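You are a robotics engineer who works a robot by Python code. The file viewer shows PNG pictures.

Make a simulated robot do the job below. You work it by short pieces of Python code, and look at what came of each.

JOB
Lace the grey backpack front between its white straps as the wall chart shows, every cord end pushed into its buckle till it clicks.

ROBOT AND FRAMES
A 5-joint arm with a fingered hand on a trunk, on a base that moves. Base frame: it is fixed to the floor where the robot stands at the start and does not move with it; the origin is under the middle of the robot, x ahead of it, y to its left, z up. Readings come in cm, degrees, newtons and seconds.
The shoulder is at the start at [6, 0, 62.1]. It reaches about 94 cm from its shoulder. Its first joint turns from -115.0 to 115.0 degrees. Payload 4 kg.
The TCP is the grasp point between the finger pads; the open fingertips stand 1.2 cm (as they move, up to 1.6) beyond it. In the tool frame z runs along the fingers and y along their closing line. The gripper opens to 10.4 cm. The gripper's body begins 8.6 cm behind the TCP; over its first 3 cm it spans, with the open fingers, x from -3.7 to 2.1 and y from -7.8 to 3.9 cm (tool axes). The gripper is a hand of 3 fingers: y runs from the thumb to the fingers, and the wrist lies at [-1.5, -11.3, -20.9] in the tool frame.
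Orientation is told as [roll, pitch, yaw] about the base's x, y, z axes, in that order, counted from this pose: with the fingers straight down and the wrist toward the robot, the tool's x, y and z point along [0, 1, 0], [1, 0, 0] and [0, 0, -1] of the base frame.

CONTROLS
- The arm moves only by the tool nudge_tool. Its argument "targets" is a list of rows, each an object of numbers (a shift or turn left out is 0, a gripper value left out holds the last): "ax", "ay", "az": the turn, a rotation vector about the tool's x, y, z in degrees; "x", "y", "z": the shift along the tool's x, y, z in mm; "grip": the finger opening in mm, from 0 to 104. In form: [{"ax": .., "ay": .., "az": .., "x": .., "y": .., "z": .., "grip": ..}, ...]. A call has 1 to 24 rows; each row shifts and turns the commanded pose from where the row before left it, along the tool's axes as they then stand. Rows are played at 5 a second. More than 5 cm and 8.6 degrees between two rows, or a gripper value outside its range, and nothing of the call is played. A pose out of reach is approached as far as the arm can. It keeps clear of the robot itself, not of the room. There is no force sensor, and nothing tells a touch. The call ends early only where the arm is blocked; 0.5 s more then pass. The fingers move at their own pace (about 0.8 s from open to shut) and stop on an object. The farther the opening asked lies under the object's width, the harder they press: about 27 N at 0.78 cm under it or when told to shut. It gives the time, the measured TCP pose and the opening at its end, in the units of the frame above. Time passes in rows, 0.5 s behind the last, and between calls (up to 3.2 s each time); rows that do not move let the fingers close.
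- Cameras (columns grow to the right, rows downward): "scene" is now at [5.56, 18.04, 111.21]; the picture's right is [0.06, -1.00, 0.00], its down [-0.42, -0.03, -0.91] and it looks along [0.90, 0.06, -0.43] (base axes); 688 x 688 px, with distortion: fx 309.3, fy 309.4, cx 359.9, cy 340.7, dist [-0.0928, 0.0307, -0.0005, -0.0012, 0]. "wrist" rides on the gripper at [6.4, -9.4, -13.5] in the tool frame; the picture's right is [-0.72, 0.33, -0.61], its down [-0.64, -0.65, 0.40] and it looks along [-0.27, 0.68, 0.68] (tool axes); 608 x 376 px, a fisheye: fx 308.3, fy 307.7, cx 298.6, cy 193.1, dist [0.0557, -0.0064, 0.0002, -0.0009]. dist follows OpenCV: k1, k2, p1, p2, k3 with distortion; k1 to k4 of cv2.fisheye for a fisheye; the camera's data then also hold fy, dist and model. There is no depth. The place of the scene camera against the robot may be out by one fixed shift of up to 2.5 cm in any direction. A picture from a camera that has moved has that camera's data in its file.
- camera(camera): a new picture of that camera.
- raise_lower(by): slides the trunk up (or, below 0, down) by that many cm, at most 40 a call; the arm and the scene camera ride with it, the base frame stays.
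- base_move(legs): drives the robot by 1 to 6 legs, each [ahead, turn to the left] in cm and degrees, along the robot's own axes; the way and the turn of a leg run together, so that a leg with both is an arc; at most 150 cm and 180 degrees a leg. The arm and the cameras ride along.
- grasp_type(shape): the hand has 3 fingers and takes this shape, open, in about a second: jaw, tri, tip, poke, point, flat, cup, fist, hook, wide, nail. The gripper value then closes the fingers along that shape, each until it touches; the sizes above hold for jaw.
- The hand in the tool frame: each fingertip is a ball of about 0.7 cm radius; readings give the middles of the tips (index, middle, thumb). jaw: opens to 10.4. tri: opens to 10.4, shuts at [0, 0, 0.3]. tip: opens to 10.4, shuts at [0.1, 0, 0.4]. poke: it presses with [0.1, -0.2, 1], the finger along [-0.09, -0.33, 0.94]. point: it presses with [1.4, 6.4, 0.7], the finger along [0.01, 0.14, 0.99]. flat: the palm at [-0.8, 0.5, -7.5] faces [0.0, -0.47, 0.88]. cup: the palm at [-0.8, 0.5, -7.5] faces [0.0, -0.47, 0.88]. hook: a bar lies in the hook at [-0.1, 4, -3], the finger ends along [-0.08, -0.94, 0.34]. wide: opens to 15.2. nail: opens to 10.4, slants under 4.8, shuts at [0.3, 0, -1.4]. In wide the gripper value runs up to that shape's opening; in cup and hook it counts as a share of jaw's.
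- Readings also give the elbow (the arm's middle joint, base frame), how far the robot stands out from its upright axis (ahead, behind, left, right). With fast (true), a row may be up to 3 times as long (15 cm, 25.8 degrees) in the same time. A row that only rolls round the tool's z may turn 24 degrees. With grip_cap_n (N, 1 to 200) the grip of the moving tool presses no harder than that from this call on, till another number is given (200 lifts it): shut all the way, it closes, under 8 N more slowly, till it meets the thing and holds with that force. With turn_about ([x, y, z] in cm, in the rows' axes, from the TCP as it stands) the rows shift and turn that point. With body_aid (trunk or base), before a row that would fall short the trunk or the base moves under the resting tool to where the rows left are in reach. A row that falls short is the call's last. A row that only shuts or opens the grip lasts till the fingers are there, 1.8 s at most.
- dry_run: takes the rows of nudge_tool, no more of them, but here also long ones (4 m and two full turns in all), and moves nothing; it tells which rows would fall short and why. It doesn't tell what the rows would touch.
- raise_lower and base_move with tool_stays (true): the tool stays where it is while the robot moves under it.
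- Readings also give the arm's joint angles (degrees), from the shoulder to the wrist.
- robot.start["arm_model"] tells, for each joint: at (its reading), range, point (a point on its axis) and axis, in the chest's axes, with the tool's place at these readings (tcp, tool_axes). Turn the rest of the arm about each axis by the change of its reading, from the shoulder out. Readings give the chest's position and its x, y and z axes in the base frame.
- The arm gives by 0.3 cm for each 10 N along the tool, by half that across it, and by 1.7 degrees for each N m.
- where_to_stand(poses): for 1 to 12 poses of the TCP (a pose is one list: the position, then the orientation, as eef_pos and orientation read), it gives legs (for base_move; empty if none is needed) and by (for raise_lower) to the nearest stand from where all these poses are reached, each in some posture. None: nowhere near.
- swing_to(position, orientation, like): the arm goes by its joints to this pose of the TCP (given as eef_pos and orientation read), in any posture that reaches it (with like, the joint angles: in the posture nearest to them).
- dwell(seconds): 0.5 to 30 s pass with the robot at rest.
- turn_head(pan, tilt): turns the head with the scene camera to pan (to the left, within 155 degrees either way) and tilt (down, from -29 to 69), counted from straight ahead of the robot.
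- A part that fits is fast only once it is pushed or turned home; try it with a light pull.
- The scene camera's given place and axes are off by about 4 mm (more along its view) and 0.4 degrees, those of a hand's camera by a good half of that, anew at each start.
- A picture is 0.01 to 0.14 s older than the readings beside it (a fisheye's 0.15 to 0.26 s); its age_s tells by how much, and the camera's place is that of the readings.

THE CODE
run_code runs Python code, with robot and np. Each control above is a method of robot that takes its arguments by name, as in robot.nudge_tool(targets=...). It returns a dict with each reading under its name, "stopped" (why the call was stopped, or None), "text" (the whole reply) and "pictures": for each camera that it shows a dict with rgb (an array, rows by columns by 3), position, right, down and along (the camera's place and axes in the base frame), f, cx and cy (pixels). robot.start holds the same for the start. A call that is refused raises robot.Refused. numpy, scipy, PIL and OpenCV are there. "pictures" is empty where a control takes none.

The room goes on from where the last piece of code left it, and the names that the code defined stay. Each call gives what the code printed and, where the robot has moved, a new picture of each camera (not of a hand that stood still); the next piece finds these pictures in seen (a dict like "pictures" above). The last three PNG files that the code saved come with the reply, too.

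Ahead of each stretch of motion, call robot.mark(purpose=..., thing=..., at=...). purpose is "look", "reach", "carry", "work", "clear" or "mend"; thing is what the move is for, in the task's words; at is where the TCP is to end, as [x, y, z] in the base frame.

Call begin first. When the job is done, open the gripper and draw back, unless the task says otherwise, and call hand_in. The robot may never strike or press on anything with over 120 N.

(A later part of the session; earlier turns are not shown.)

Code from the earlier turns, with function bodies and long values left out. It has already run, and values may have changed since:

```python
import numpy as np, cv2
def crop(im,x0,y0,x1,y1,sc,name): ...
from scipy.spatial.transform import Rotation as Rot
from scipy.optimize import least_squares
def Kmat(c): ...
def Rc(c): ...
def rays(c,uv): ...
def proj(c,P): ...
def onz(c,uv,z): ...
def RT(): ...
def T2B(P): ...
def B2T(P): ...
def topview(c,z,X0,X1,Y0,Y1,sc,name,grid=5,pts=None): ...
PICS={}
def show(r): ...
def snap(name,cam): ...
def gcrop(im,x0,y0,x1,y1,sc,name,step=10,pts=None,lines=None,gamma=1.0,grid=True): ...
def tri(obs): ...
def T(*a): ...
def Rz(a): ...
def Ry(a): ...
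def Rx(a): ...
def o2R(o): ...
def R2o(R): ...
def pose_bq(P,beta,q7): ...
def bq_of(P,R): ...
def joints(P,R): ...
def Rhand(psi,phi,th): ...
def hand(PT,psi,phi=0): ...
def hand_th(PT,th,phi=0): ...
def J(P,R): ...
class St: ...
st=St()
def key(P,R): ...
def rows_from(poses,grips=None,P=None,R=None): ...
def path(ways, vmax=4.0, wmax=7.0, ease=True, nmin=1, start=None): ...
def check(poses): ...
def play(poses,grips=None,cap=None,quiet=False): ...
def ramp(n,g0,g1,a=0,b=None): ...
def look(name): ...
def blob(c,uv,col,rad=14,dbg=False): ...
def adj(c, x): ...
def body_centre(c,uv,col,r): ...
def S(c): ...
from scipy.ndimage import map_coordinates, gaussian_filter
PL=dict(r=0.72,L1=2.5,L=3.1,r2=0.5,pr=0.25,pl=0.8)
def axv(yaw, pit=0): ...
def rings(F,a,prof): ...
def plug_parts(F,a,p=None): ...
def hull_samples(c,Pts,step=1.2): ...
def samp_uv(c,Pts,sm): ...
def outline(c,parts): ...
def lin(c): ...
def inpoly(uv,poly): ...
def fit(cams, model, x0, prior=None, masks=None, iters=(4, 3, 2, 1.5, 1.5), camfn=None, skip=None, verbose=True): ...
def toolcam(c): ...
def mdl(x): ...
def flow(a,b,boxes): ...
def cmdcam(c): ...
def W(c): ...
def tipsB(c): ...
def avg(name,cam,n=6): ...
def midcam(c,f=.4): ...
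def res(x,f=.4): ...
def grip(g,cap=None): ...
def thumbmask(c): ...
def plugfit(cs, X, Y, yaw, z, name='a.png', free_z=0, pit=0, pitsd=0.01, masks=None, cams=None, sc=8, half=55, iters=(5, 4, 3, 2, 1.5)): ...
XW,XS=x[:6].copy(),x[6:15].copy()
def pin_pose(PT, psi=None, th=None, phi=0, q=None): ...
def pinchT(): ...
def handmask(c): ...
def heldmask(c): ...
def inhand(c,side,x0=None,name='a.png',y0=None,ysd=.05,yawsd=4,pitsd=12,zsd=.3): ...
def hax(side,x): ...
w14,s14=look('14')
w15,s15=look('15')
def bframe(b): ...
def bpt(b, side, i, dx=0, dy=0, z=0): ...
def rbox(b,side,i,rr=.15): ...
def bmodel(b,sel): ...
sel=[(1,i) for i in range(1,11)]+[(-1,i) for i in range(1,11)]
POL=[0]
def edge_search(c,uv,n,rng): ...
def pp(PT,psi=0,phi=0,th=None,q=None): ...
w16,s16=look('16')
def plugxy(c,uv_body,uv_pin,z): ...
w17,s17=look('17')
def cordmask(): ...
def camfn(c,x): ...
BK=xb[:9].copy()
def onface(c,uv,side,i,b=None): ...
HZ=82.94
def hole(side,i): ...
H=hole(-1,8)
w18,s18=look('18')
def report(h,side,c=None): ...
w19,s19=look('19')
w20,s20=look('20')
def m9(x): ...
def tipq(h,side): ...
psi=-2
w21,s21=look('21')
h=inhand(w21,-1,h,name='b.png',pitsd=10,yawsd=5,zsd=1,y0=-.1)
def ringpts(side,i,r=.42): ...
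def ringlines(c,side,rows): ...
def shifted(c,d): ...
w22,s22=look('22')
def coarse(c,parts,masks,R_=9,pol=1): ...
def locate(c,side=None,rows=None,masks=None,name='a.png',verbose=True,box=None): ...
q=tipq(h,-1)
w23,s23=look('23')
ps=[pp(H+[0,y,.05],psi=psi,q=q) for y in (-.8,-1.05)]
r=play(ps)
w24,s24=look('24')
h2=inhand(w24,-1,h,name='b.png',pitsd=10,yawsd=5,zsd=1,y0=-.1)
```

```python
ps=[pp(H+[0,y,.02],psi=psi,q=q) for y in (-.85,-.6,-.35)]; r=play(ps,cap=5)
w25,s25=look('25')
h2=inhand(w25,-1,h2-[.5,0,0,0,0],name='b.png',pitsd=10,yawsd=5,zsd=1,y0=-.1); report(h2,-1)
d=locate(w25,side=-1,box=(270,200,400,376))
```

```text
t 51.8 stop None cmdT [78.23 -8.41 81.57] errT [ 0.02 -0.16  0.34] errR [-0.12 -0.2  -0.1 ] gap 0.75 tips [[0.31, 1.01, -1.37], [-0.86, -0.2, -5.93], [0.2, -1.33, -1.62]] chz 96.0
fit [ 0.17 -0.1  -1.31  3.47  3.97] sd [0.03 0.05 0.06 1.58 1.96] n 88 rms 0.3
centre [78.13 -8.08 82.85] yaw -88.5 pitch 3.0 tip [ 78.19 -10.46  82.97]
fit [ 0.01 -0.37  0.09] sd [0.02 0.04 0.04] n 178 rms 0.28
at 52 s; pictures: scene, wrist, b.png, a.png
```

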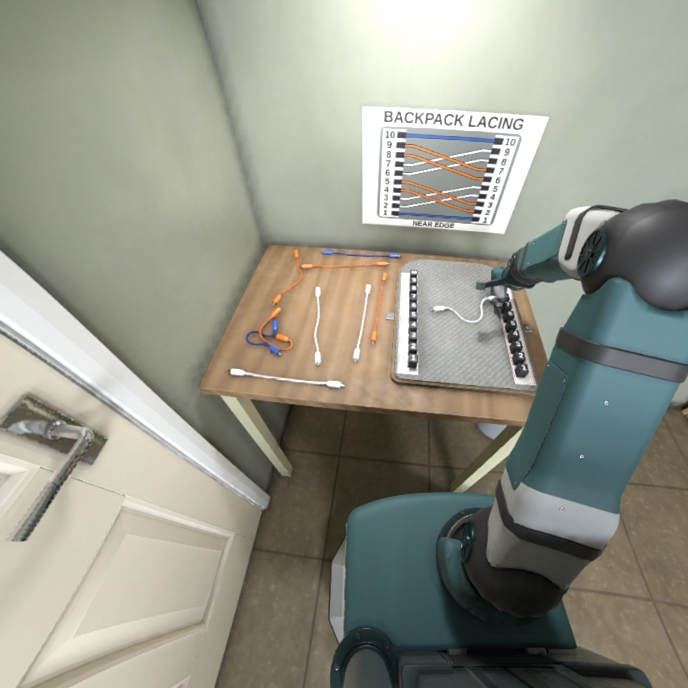

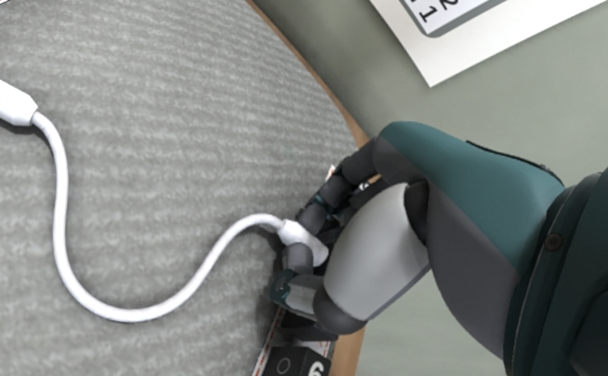

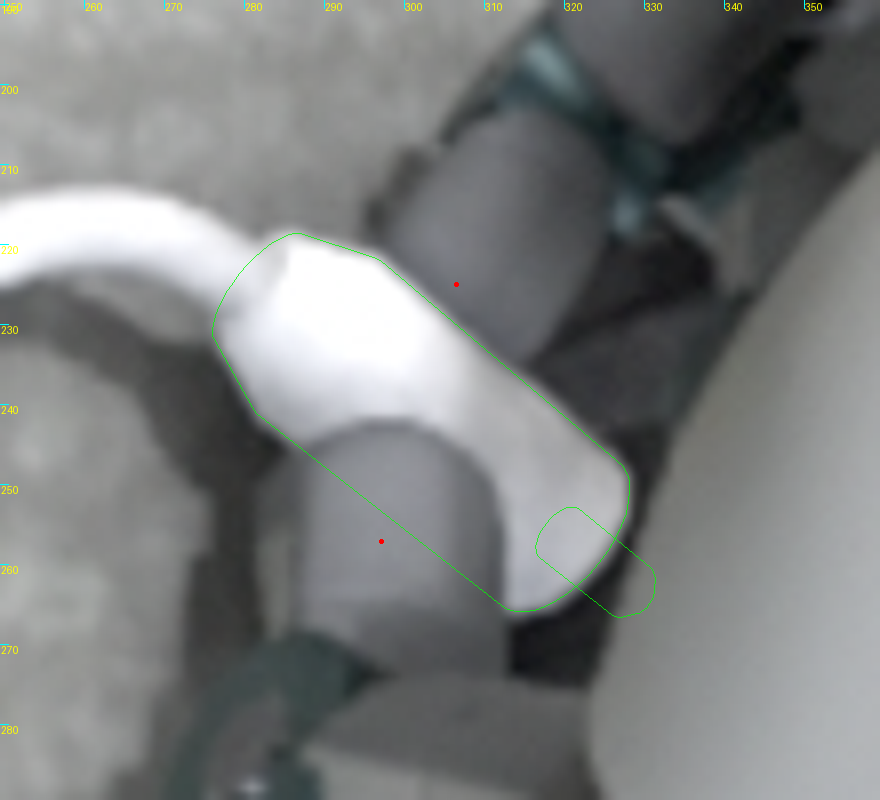

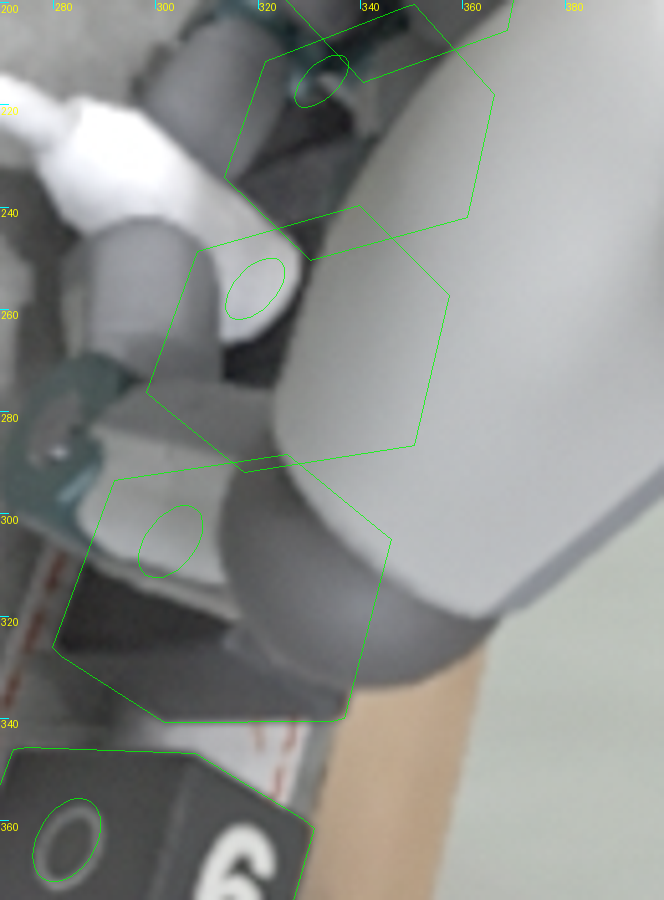

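```python
robot.mark(purpose='reach',thing='white cord, left end',at=T2B((73.3,6.7,80.9)).round(1).tolist())
p0=pinchT(); p0[1]-=.25
ps=[pp(p0,psi=psi),pp(p0,psi=psi),pp(p0+[0,0,.3],psi=psi)]; gs=[21,21,21]
p2=path([pp(p0+[0,.5,2.2],psi=psi),pp((76,0,87),psi=0),pp((73.3,6.7,85.3),th=3)],vmax=3,start=ps[-1])
r=play(ps+p2,gs+ramp(len(p2),21,25,1,3),cap=25)
w26,s26=look('26')
pf=plugfit([w26],73.3,6.7,112,82.2,name='a.png')
d=locate(w26,name='b.png')
gcrop(s26['rgb'],400,250,530,350,7,'c.png',grid=False)
```

```text
t 54.6 stop None cmdT [73.42  6.51 83.91] errT [ 0.19 -0.17  0.07] errR [ 0.    0.   -0.06] gap 2.53 tips [[0.2, 2.04, -1.39], [-0.94, -0.4, -4.68], [0.21, -1.99, -1.53]] chz 96.01
fit [ 73.26   6.48 111.01  82.2    0.  ] sd [0.01 0.02 0.67 0.   0.01] n 87 rms 0.36
fit [ 0.08 -0.13 -0.17] sd [0.   0.   0.02] n 755 rms 0.39
at 55 s; pictures: scene, wrist, a.png, b.png, c.png
```

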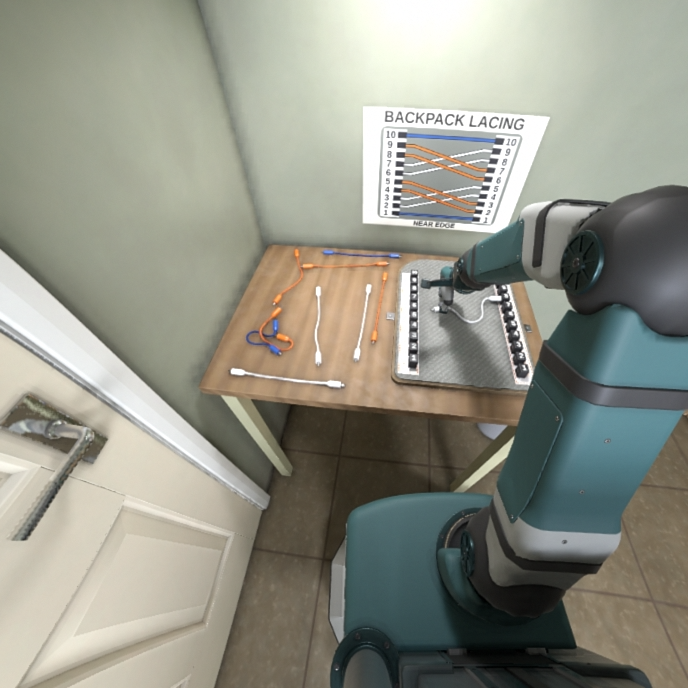

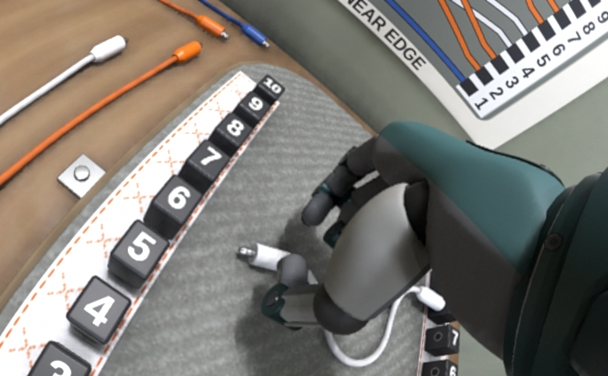

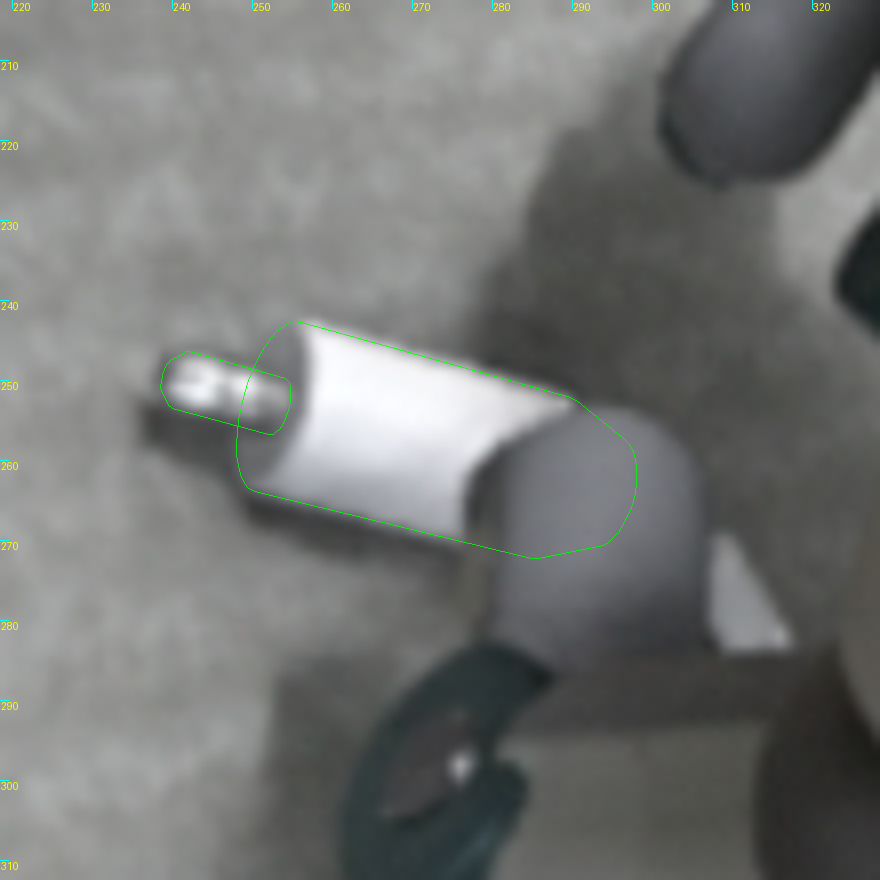

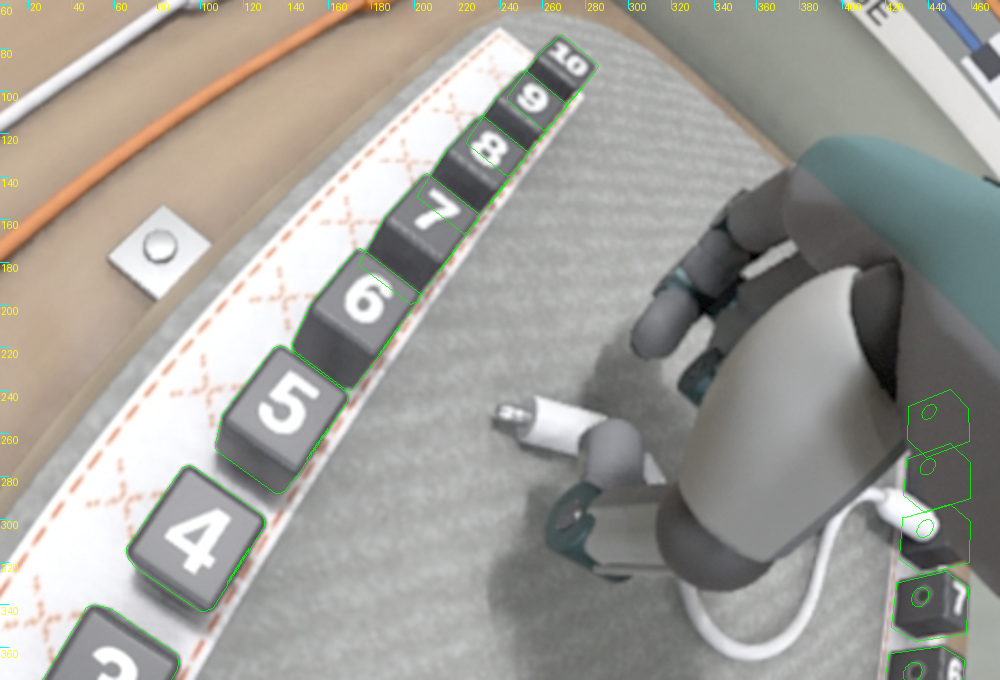

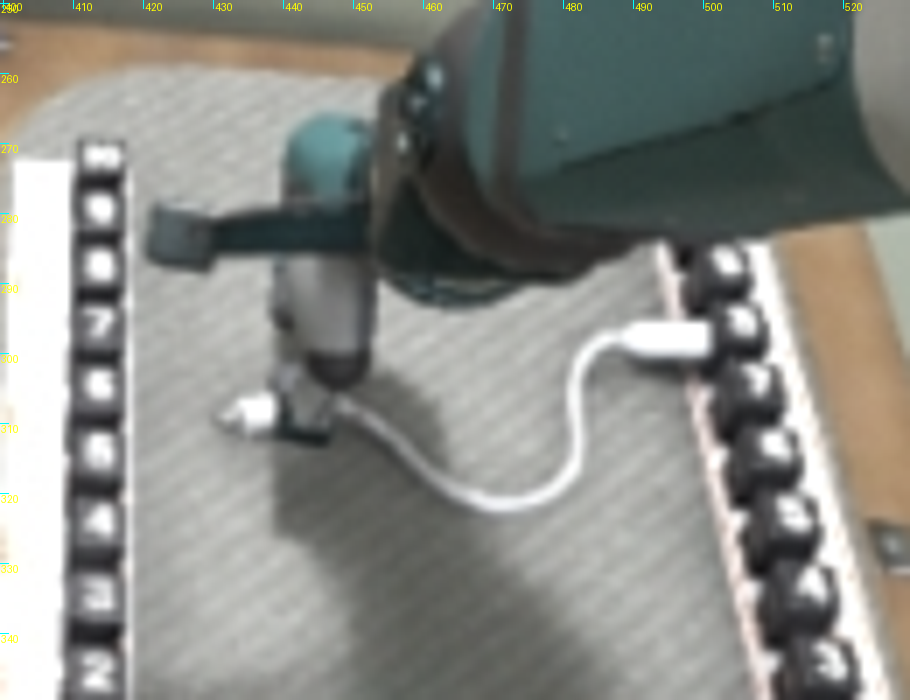

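```python
t=toolcam(w14)
def onx(c,uv,x):
    d=rays(c,uv); k=(x-c['position'][0])/d[:,0]; return c['position']+d*k[:,None]
gcrop(w14['rgb'],255,165,375,335,6,'a.png',grid=False,gamma=.5,pts=proj(t,w14['tips']))
gcrop(w26['rgb'],255,165,375,335,6,'b.png',grid=False,gamma=.5,pts=proj(t,w26['tips']))
gcrop(PICS['s2']['rgb'],90,0,310,230,4,'c.png',grid=False,gamma=.6,step=20)
for xx_ in (1.0,1.2,1.4): print(xx_,onx(t,[(277.5,282),(304,199)],xx_))
```

```text
1.0 [[ 1.   -3.58 -2.33]
 [ 1.    2.77 -1.04]]
1.2 [[ 1.2  -3.81 -2.74]
 [ 1.2   2.31 -1.49]]
1.4 [[ 1.4  -4.04 -3.15]
 [ 1.4   1.85 -1.95]]
at 55 s; pictures: a.png, b.png, c.png
```

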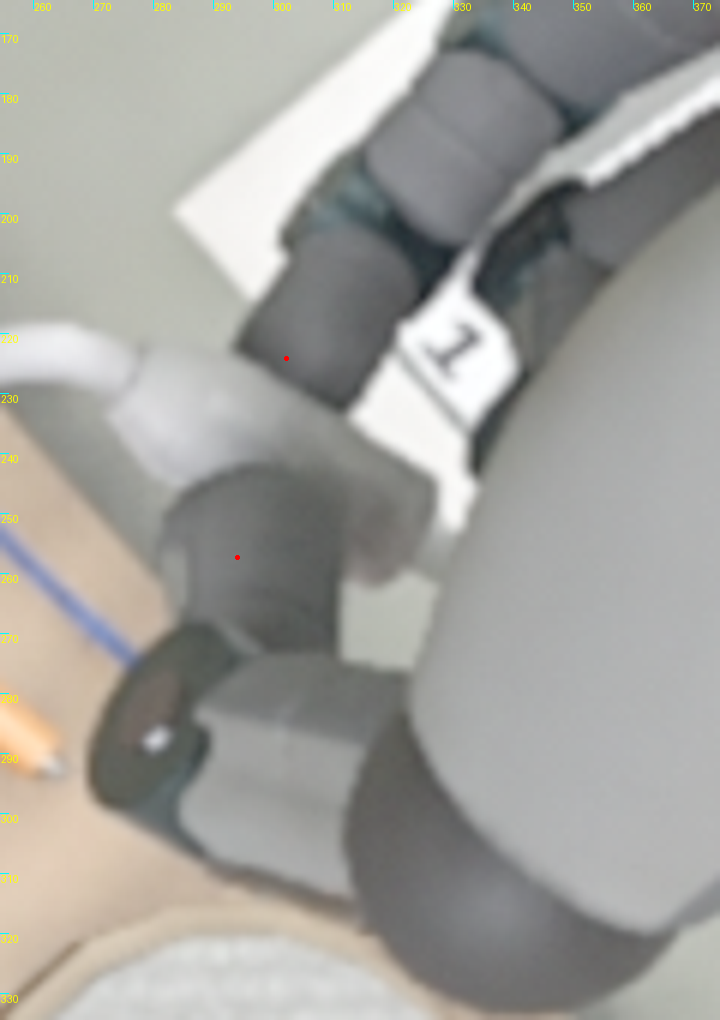

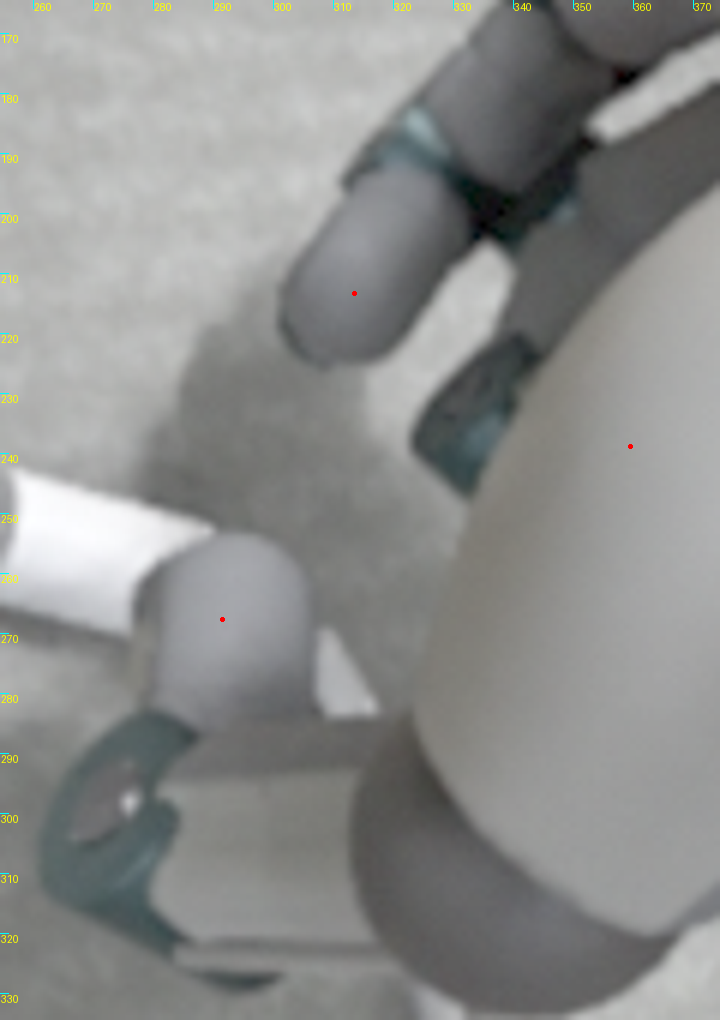

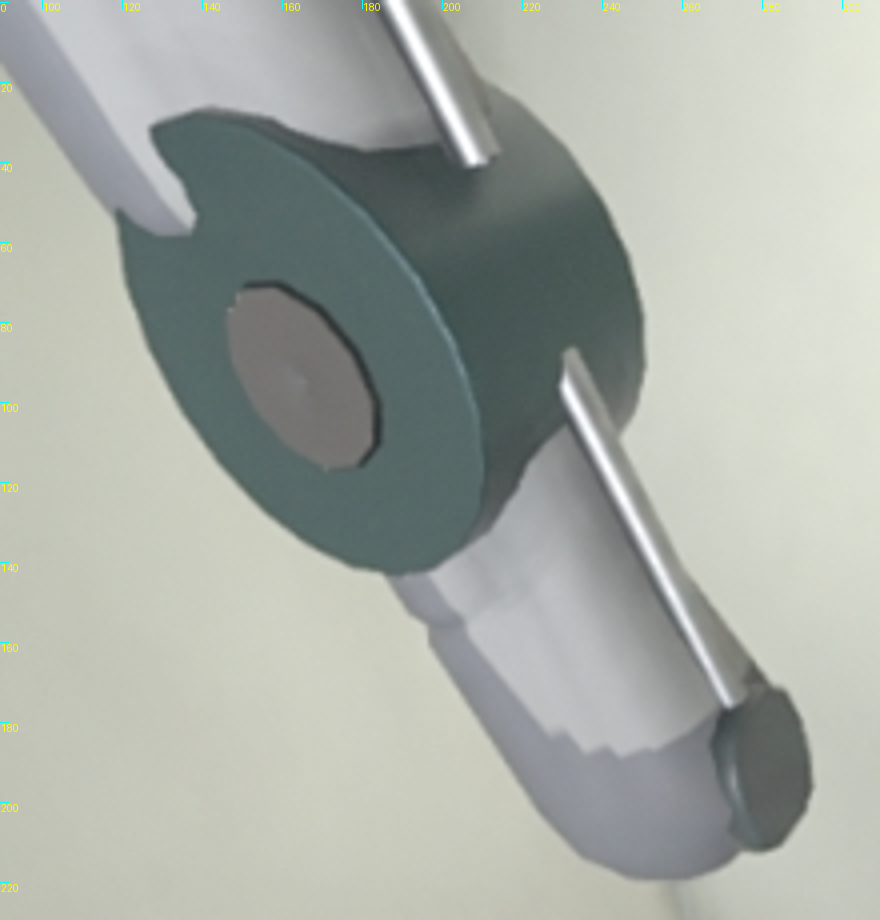

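```python
ZB=82.22
ps=path([pp((pf[0],pf[1],ZB),th=3)],vmax=1.5)
r=play(ps+[ps[-1]],[None]*len(ps)+[0],cap=25)
w27,s27=look('27')
h=inhand(w27,1,[.25,-.1,-1.35,-10,3],name='a.png',pitsd=3,yawsd=15,zsd=1,y0=-.1); report(h,1)
```

```text
t 57.1 stop None cmdT [73.37  6.29 80.83] errT [ 0.02 -0.02  0.2 ] errR [ 0.1  -0.1   0.17] gap 0.72 tips [[0.45, 0.97, -1.27], [-0.89, -0.41, -5.29], [0.2, -1.22, -1.6]] chz 96.01
fit [ 0.28 -0.1  -1.41 -8.32  2.93] sd [0.03 0.04 0.05 1.2  1.65] n 117 rms 0.35
centre [73.28  6.5  82.25] yaw 96.6 pitch 0.0 tip [73.    8.87 82.25]
at 57 s; pictures: scene, wrist, a.png
```

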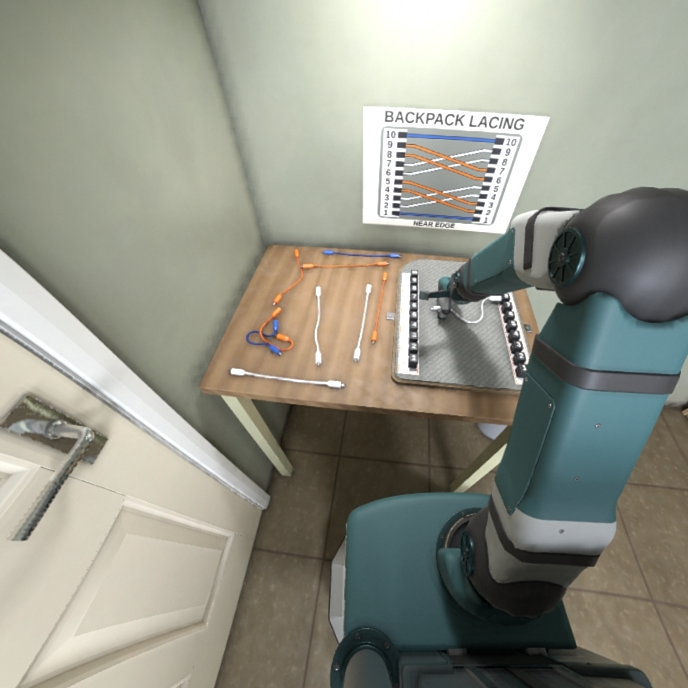

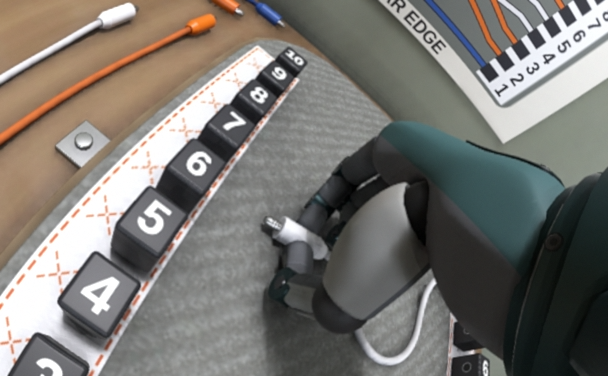

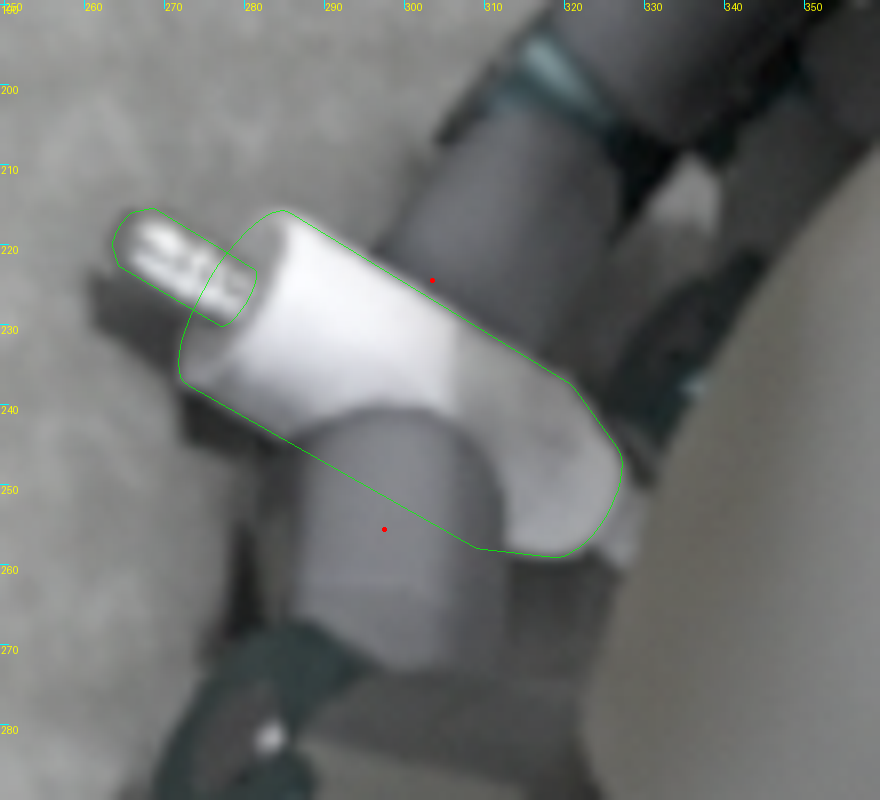

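```python
from scipy.optimize import minimize_scalar
def bestpsi(H,side,h,phi=0):
    ax_=T2B(bframe(BK)@[0,side,0]); q=tipq(h,side)
    def f(psi):
        P,R=pp(H,psi=psi,phi=phi,q=q); return np.degrees(np.arccos(np.clip(R@hax(side,h)@ax_,-1,1)))
    o=minimize_scalar(f,bounds=(-30,30),method='bounded',options=dict(xatol=.1)); return o.x,o.fun
side,row=1,6; H=hole(side,row); psi,err=bestpsi(H,side,h); print(H,psi,err)
robot.mark(purpose='work',thing='white cord end into left buckle 6',at=T2B(H+[0,-1.5,-1.3]).round(1).tolist())
q=tipq(h,side); p0=B2T(st.P+st.R@q)
ps=path([pp((p0+H)/2*[1,0,0]+[0,p0[1]+.8,HZ+.2],psi=psi,q=q),pp(H+[0,-1.0,0.05],psi=psi,q=q),pp(H+[0,-.45,0],psi=psi,q=q)],vmax=1.2); r=play(ps)
w28,s28=look('28')
h=inhand(w28,1,h,name='b.png',pitsd=4,yawsd=6,zsd=1,y0=-.1); report(h,1)
d=locate(w28,side=1,box=(100,80,380,376))
```

```text
[71.75 12.14 82.94] -4.613188110312143 5.929174346852034
t 58.6 stop None cmdT [72.    9.22 81.32] errT [ 0.14  0.01 -0.  ] errR [-0.01  0.   -0.09] gap 0.68 tips [[0.29, 0.87, -1.43], [-0.86, -0.27, -5.91], [0.2, -1.22, -1.6]] chz 96.01
fit [ 0.26 -0.11 -1.34 -8.78  4.69] sd [0.02 0.04 0.05 1.06 1.46] n 117 rms 0.3
centre [71.9   9.31 82.69] yaw 94.1 pitch 2.6 tip [71.73 11.69 82.8 ]
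fit [ 0.14 -0.17 -0.36] sd [0.01 0.   0.02] n 653 rms 0.28
at 59 s; pictures: scene, wrist, b.png, a.png
```

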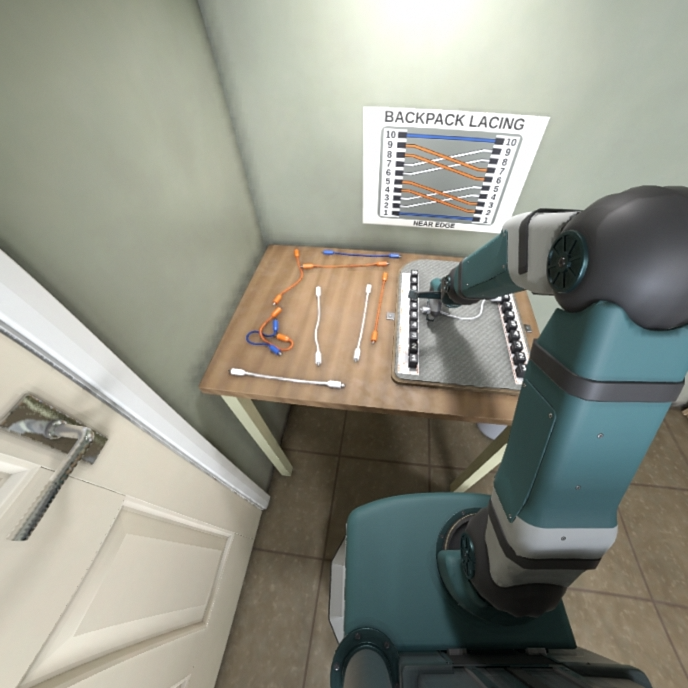

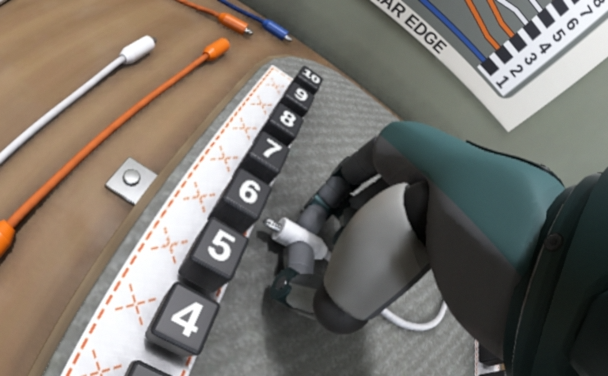

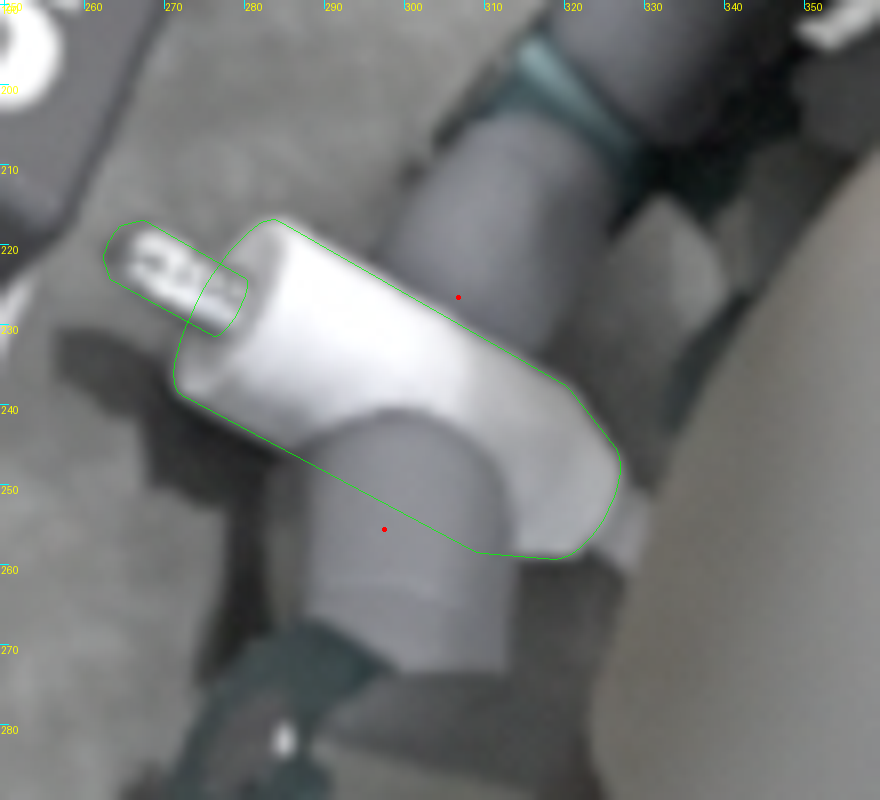

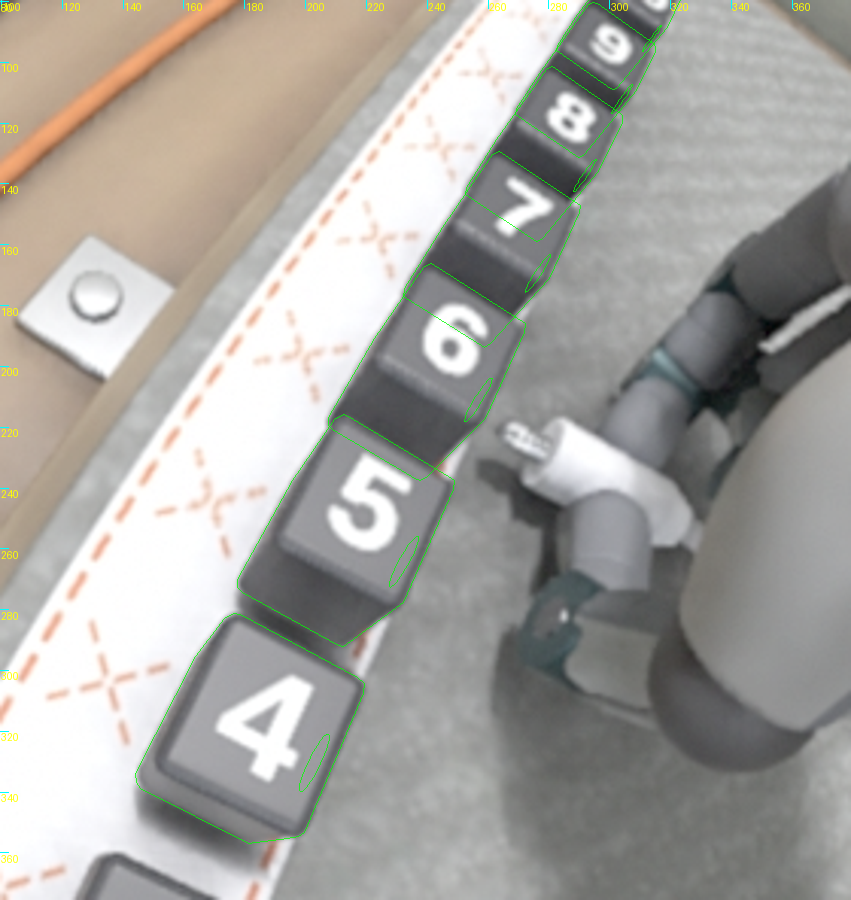

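```python
def globalfit(views,b0,d0=None,iters=(2,1.5,1.5),verbose=True,dsd=.12):
    n=len(views); x=np.r_[b0,0.,np.zeros(3),np.zeros(3*n) if d0 is None else np.ravel(d0)]
    def cam(k,x): return shifted(adj(W(views[k]),np.r_[0,0,0,x[10:13]]),x[13+3*k:16+3*k])
    POL[0]=1
    for rng in iters:
        D=[]; parts=bmodel(x[:9],sel)
        for k,v in enumerate(views):
            c=cam(k,x); mk=handmask(v)+v.get('xmask',[]); ol=outline(c,parts); I=[];Jx=[];F=[];E=[];N=[];Wt=[]
            for pi,Pts in enumerate(parts):
                u0=np.mean(ol[pi],0)
                if not(-30<u0[0]<640 and -30<u0[1]<410) or (Pts.mean(0)-c['position'])@c['along']<3: continue
                sm=hull_samples(c,Pts,2); uv=samp_uv(c,Pts,sm); ok=(uv[:,0]>3)&(uv[:,0]<604)&(uv[:,1]>3)&(uv[:,1]<372)
                for pj,o in enumerate(ol):
                    if abs(pj-pi)==1: ok&=inpoly(uv,o)<-1.5
                for m in mk: ok&=inpoly(uv,m)<-2.5
                if ok.sum()<2: continue
                sm,uv=sm[ok],uv[ok]; e,g=edge_search(v,uv,sm[:,3:5],rng)
                I.append(sm[:,0]+pi*len(Pts)); Jx.append(sm[:,1]+pi*len(Pts)); F.append(sm[:,2]); E.append(e); N.append(sm[:,3:5]); Wt.append(np.clip(g/.08,0,1))
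            D.append((np.concatenate(I).astype(int),np.concatenate(Jx).astype(int),np.concatenate(F)[:,None],np.vstack(E),np.vstack(N),np.concatenate(Wt)))
        def rf(x):
            A=np.vstack(bmodel(x[:9],sel)); o=[]
            for k,(I,Jx,F,E,N,Wt) in enumerate(D): o.append((((proj(cam(k,x),A[I]*(1-F)+A[Jx]*F)-E)*N).sum(1)+x[9])*Wt/.5)
            o=np.concatenate(o); return np.r_[np.sign(o)*np.sqrt(np.log1p(o*o))*.6,x[10:13]/.15,x[13:]/dsd]
        so=least_squares(rf,x,x_scale='jac',max_nfev=15); x=so.x
    POL[0]=0; sd=np.sqrt(np.diag(np.linalg.pinv(so.jac.T@so.jac)))
    print('BK',x[:9].round(3).tolist(),'bias',x[9],'rot',x[10:13],'rms',np.sqrt(np.mean(so.fun**2))/1.2); print(sd[:13]); print(x[13:].reshape(-1,3))
    return x
views=[w15,w16,w17,w22,w24,w26,w27,w28]
d0=[locate(v,name=None,verbose=False) for v in views]; print(np.array(d0))
xg=globalfit(views,BK,d0)
```

```text
[[-0.01 -0.02 -0.03]
 [-0.02 -0.03 -0.05]
 [ 0.03  0.05  0.05]
 [ 0.02  0.08 -0.24]
 [ 0.09 -0.    0.01]
 [ 0.08 -0.13 -0.17]
 [-0.02 -0.02 -0.16]
 [ 0.14 -0.17 -0.36]]
BK [55.618, 3.216, 12.132, -9.99, 0.159, 2.195, 1.987, 81.659, 84.289] bias -0.2381295332528764 rot [0.06 0.12 0.09] rms 0.2808241845637634
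[0.06 0.01 0.05 0.09 0.13 0.01 0.01 0.09 0.08 0.06 0.09 0.07 0.1 ]
[[-0.09  0.01  0.06]
 [-0.08 -0.01  0.02]
 [ 0.01  0.06  0.12]
 [-0.01  0.15 -0.09]
 [ 0.07  0.02  0.11]
 [ 0.06 -0.1  -0.06]
 [-0.03 -0.01 -0.03]
 [ 0.07 -0.12 -0.13]]
at 59 s; pictures: none, as the robot has not moved
```

```python
BK=xg[:9].copy(); EB=xg[9]; XW=XW+np.r_[0,0,0,xg[10:13]]; DD=xg[13:].reshape(-1,3)
for k,uv,i in ((2,(303.3,327.8),7),(1,(241.3,336.5),5),(1,(255.2,306.7),6),(1,(225.8,368.8),4),(4,(278.3,363.8),6)):
    print(onface(shifted(W(views[k]),DD[k]),uv,-1,i))
def locate(c,side=None,rows=None,masks=None,name='a.png',box=None,d_exp=(0,0,0),dsd=.13):
    cw=W(c); ss=[]
    for sd_,i in sel:
        if (side and sd_!=side) or (rows and i not in rows): continue
        p=T2B(bpt(BK,sd_,i,0,-1,83)); u=proj(cw,p)[0]
        if -25<u[0]<630 and -25<u[1]<405 and (p-cw['position'])@cw['along']>3: ss.append((sd_,i))
    parts=bmodel(BK,ss); mk=handmask(c)+(masks or [])+plugmasks(cw)
    du,um=coarse(cw,parts,mk,R_=7); p=onz(cw,[um,um+du],83); dirv=rays(cw,um)[0]; d=p[0]-p[1]; d=B2T(d-dirv*(d@dirv))
    POL[0]=1
    for rng in (2.5,1.5,1.5):
        cs=shifted(cw,d); ol=outline(cs,parts); P3=[];E=[];N=[];Wt=[]
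        for pi,Pts in enumerate(parts):
            sm=hull_samples(cs,Pts,1.5); uv=samp_uv(cs,Pts,sm); ok=(uv[:,0]>3)&(uv[:,0]<604)&(uv[:,1]>3)&(uv[:,1]<372)
            for pj,o in enumerate(ol):
                if abs(pj-pi)==1: ok&=inpoly(uv,o)<-1.5
            for m in mk: ok&=inpoly(uv,m)<-2.5
            if ok.sum()<2: continue
            sm,uv=sm[ok],uv[ok]; e,g=edge_search(c,uv,sm[:,3:5],rng); f=sm[:,2:3]
            P3.append(Pts[sm[:,0].astype(int)]*(1-f)+Pts[sm[:,1].astype(int)]*f); E.append(e); N.append(sm[:,3:5]); Wt.append(np.clip(g/.08,0,1))
        P3,E,N,Wt=np.vstack(P3),np.vstack(E),np.vstack(N),np.concatenate(Wt)
        def rf(x):
            o=(((proj(shifted(cw,x),P3)-E)*N).sum(1)+EB)*Wt/.5; return np.r_[np.sign(o)*np.sqrt(np.log1p(o*o))*.4,(x-d_exp)/dsd]
        so=least_squares(rf,d); d=so.x
    POL[0]=0; sd=np.sqrt(np.diag(np.linalg.pinv(so.jac.T@so.jac)))
    print('offset',d,'sd',sd,'n',len(Wt),'rms %.2f'%(np.sqrt(np.mean(so.fun**2))/.8))
    if name:
        cs=shifted(cw,d); L=outline(cs,parts)
        for sd_,i in ss:
            if sd_<0: L+=ringlines(cs,sd_,[i])
        x0_,y0_,x1_,y1_=box or (120,100,420,376)
        gcrop(c['rgb'],x0_,y0_,x1_,y1_,min(900/(x1_-x0_),800/(y1_-y0_)),name,grid=False,gamma=.6,lines=L,step=20)
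    return d
DONE=[(-1,8)]
def plugmasks(cw):
    o=[]
    for sd_,i in DONE:
        F=T2B(hole(sd_,i)); a=T2B([0,sd_,0])
        if (F-cw['position'])@cw['along']>3: o.append(np.array(outline(cw,plug_parts(F,a)[:1])[0]))
    return o
for c in (w22,w23,w24,w25,w28): d=locate(c,name=None)
h24=inhand(w24,-1,[.45,-.1,-1.4,1,6],name=None,pitsd=10,yawsd=5,zsd=1,y0=-.1); report(h24,-1,w24)
h=inhand(w28,1,h,name=None,pitsd=4,yawsd=6,zsd=1,y0=-.1); report(h,1)
```

```text
[ 0.12  0.   83.12]
[ 0.07  0.   83.01]
[ 0.04  0.   83.  ]
[ 0.06  0.   82.96]
[ 0.05  0.   83.12]
offset [-0.    0.11 -0.13] sd [0.03 0.07 0.07] n 114 rms 0.22
offset [ 0.03  0.11 -0.07] sd [0.03 0.06 0.06] n 126 rms 0.18
offset [0.08 0.01 0.1 ] sd [0.03 0.06 0.07] n 130 rms 0.21
offset [-0.01 -0.33  0.2 ] sd [0.03 0.06 0.07] n 126 rms 0.38
offset [ 0.07 -0.12 -0.13] sd [0.01 0.   0.02] n 510 rms 0.21
fit [ 0.45 -0.1  -1.45  0.9   6.32] sd [0.03 0.05 0.05 1.55 1.81] n 99 rms 0.25
centre [78.15 -8.49 82.96] yaw -91.1 pitch 1.2 tip [ 78.1  -10.87  83.01]
fit [ 0.25 -0.1  -1.38 -8.77  4.65] sd [0.02 0.04 0.05 1.03 1.42] n 118 rms 0.3
centre [71.91  9.3  82.72] yaw 94.1 pitch 2.7 tip [71.74 11.68 82.83]
at 59 s; pictures: none, as the robot has not moved
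```

```python
HZ=83.06
def hole(side,i): return bpt(BK,side,i,dx=.06,z=HZ)
def push_poses(side,row,h,d,psi,phi=0,depth=1.17):
    H=hole(side,row); q=tipq(h,side); ax_=bframe(BK)@[0,side,0]
    a=B2T(st.R@hax(side,h)); lat=a-ax_*(a@ax_); lat=lat*(PL['L']/2+PL['pl'])   # tip minus centre, across the hole
    now=(B2T(st.P+st.R@q)+d-H)@ax_; dd=np.array([d[0],0,d[2]])
    ys=[min(now+.15,-.2),-.05,.25,.55,.85,depth]; fs=[0,0,0,.3,.6,.8]
    return [pp(H+ax_*y-dd+lat*f,psi=psi,phi=phi,q=q) for y,f in zip(ys,fs)]
def seat(name,side,row,h,pics=True):
    w,_=look(name); h2=inhand(w,side,h,name='b.png' if pics else None,pitsd=6,yawsd=6,zsd=1,y0=-.1); d=locate(w,side=side,name='a.png' if pics else None,box=(200,150,400,376),dsd=.2)
    a=B2T(st.R@hax(side,h2)); F=B2T(st.P+st.R@h2[:3])+d+a*PL['L']/2-hole(side,row)
    print('SEAT face-hole',F,'gap to buckle %.2f'%(-F[1]*side),'yaw err %.1f pitch %.1f'%(np.degrees(np.arcsin(-a[0]*side)),np.degrees(np.arcsin(a[2]))))
    return h2,d,-F[1]*side
ps=push_poses(1,6,h,d,psi); r=play(ps,cap=25)
h2,d2,gap=seat('29',1,6,h)
```

```text
t 60.3 stop None cmdT [71.79 10.88 81.71] errT [ 0.03 -0.    0.12] errR [ 0.36  0.17 -0.09] gap 0.66 tips [[0.29, 0.87, -1.43], [-0.86, -0.27, -5.91], [-0.03, -1.06, -1.6]] chz 96.01
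fit [ -0.03  -0.08  -1.47 -10.76   3.85] sd [0.03 0.04 0.05 1.23 1.83] n 101 rms 0.28
offset [ 0.13 -0.23 -0.09] sd [0.01 0.01 0.03] n 512 rms 0.31
SEAT face-hole [-0.07 -0.25  0.13] gap to buckle 0.25 yaw err 6.1 pitch 4.8
at 60 s; pictures: scene, wrist, b.png, a.png
```

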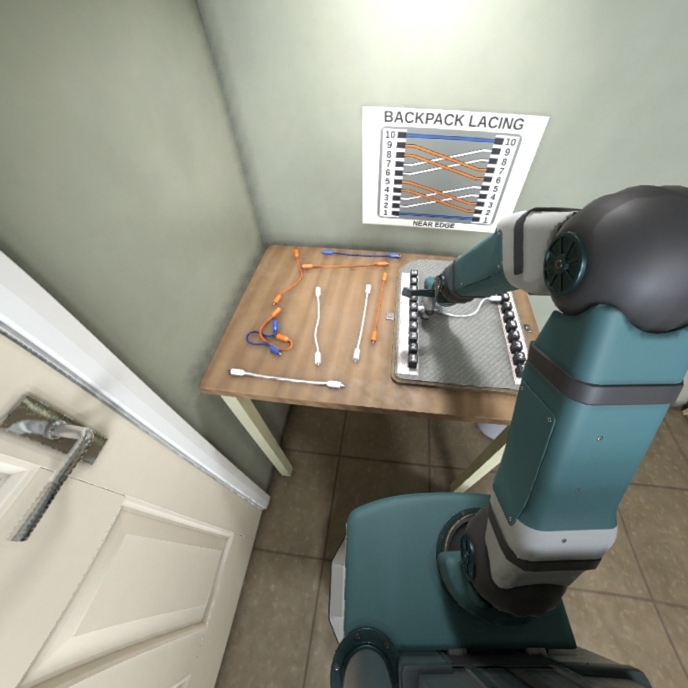

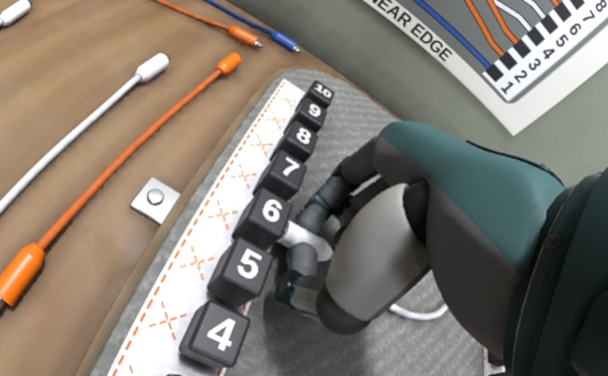

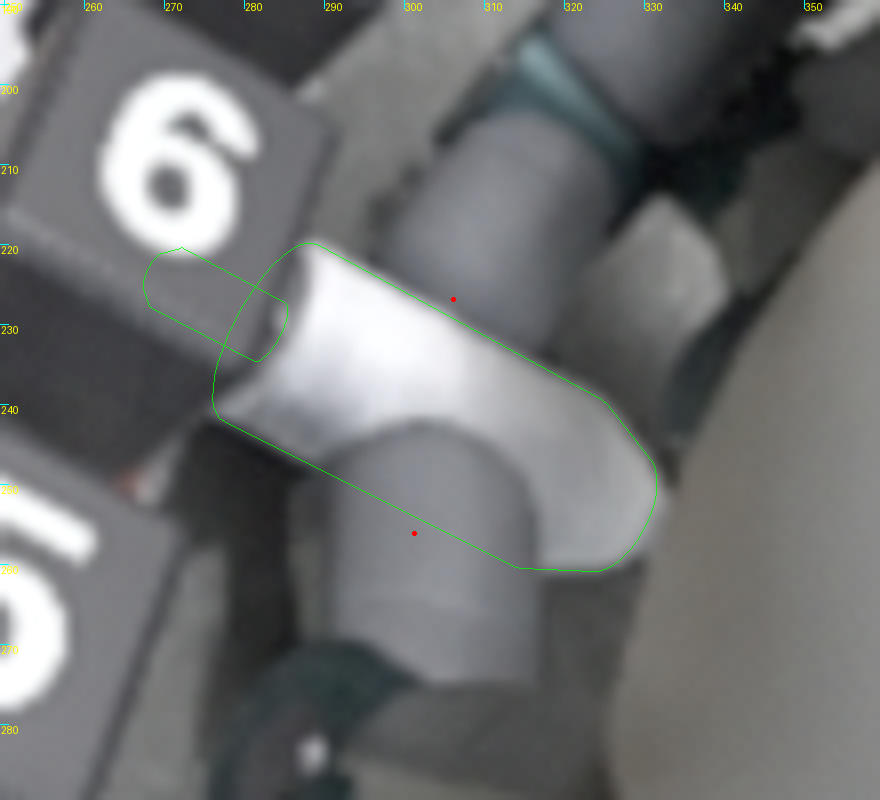

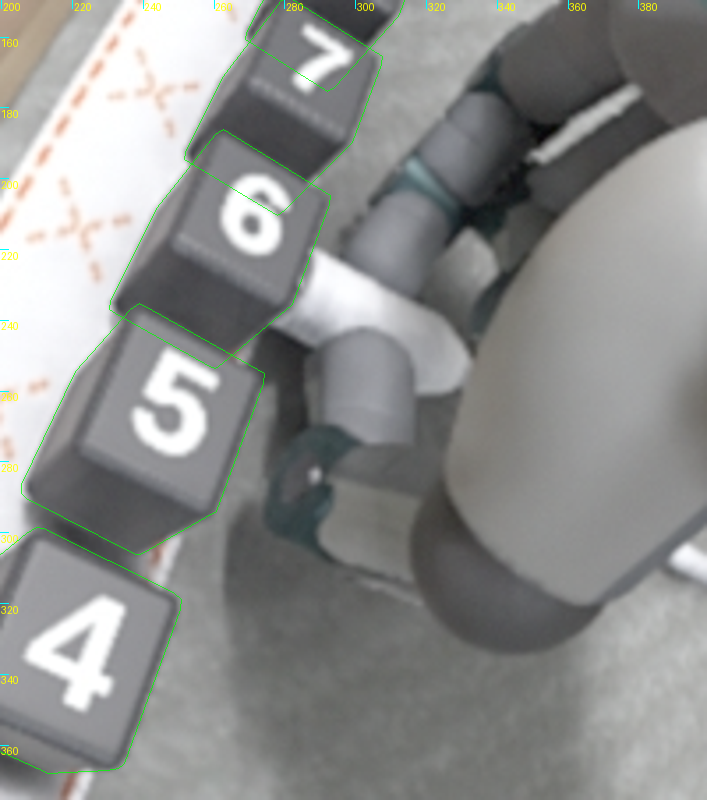

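```python
def nudgeT(dT,psi,phi=0,n=1):
    p=pinchT(); return [pp(p+np.array(dT)*(i+1)/n,psi=psi,phi=phi) for i in range(n)]
r=play(nudgeT([-.1,.36,0],psi,n=2))
h2,d2,gap=seat('30',1,6,h2)
```

```text
t 61.0 stop None cmdT [71.69 11.25 81.71] errT [ 0.15 -0.28  0.32] errR [ 0.32 -0.23 -0.39] gap 0.65 tips [[0.29, 0.87, -1.43], [-0.86, -0.27, -5.91], [-0.03, -1.06, -1.6]] chz 96.04
fit [ 0.01 -0.11 -1.49 -7.24  9.24] sd [0.04 0.05 0.06 1.74 2.56] n 106 rms 0.36
offset [ 0.14 -0.32  0.02] sd [0.02 0.01 0.03] n 512 rms 0.44
SEAT face-hole [-0.09  0.07  0.13] gap to buckle -0.07 yaw err 2.5 pitch -0.3
at 61 s; pictures: scene, wrist, b.png, a.png
```

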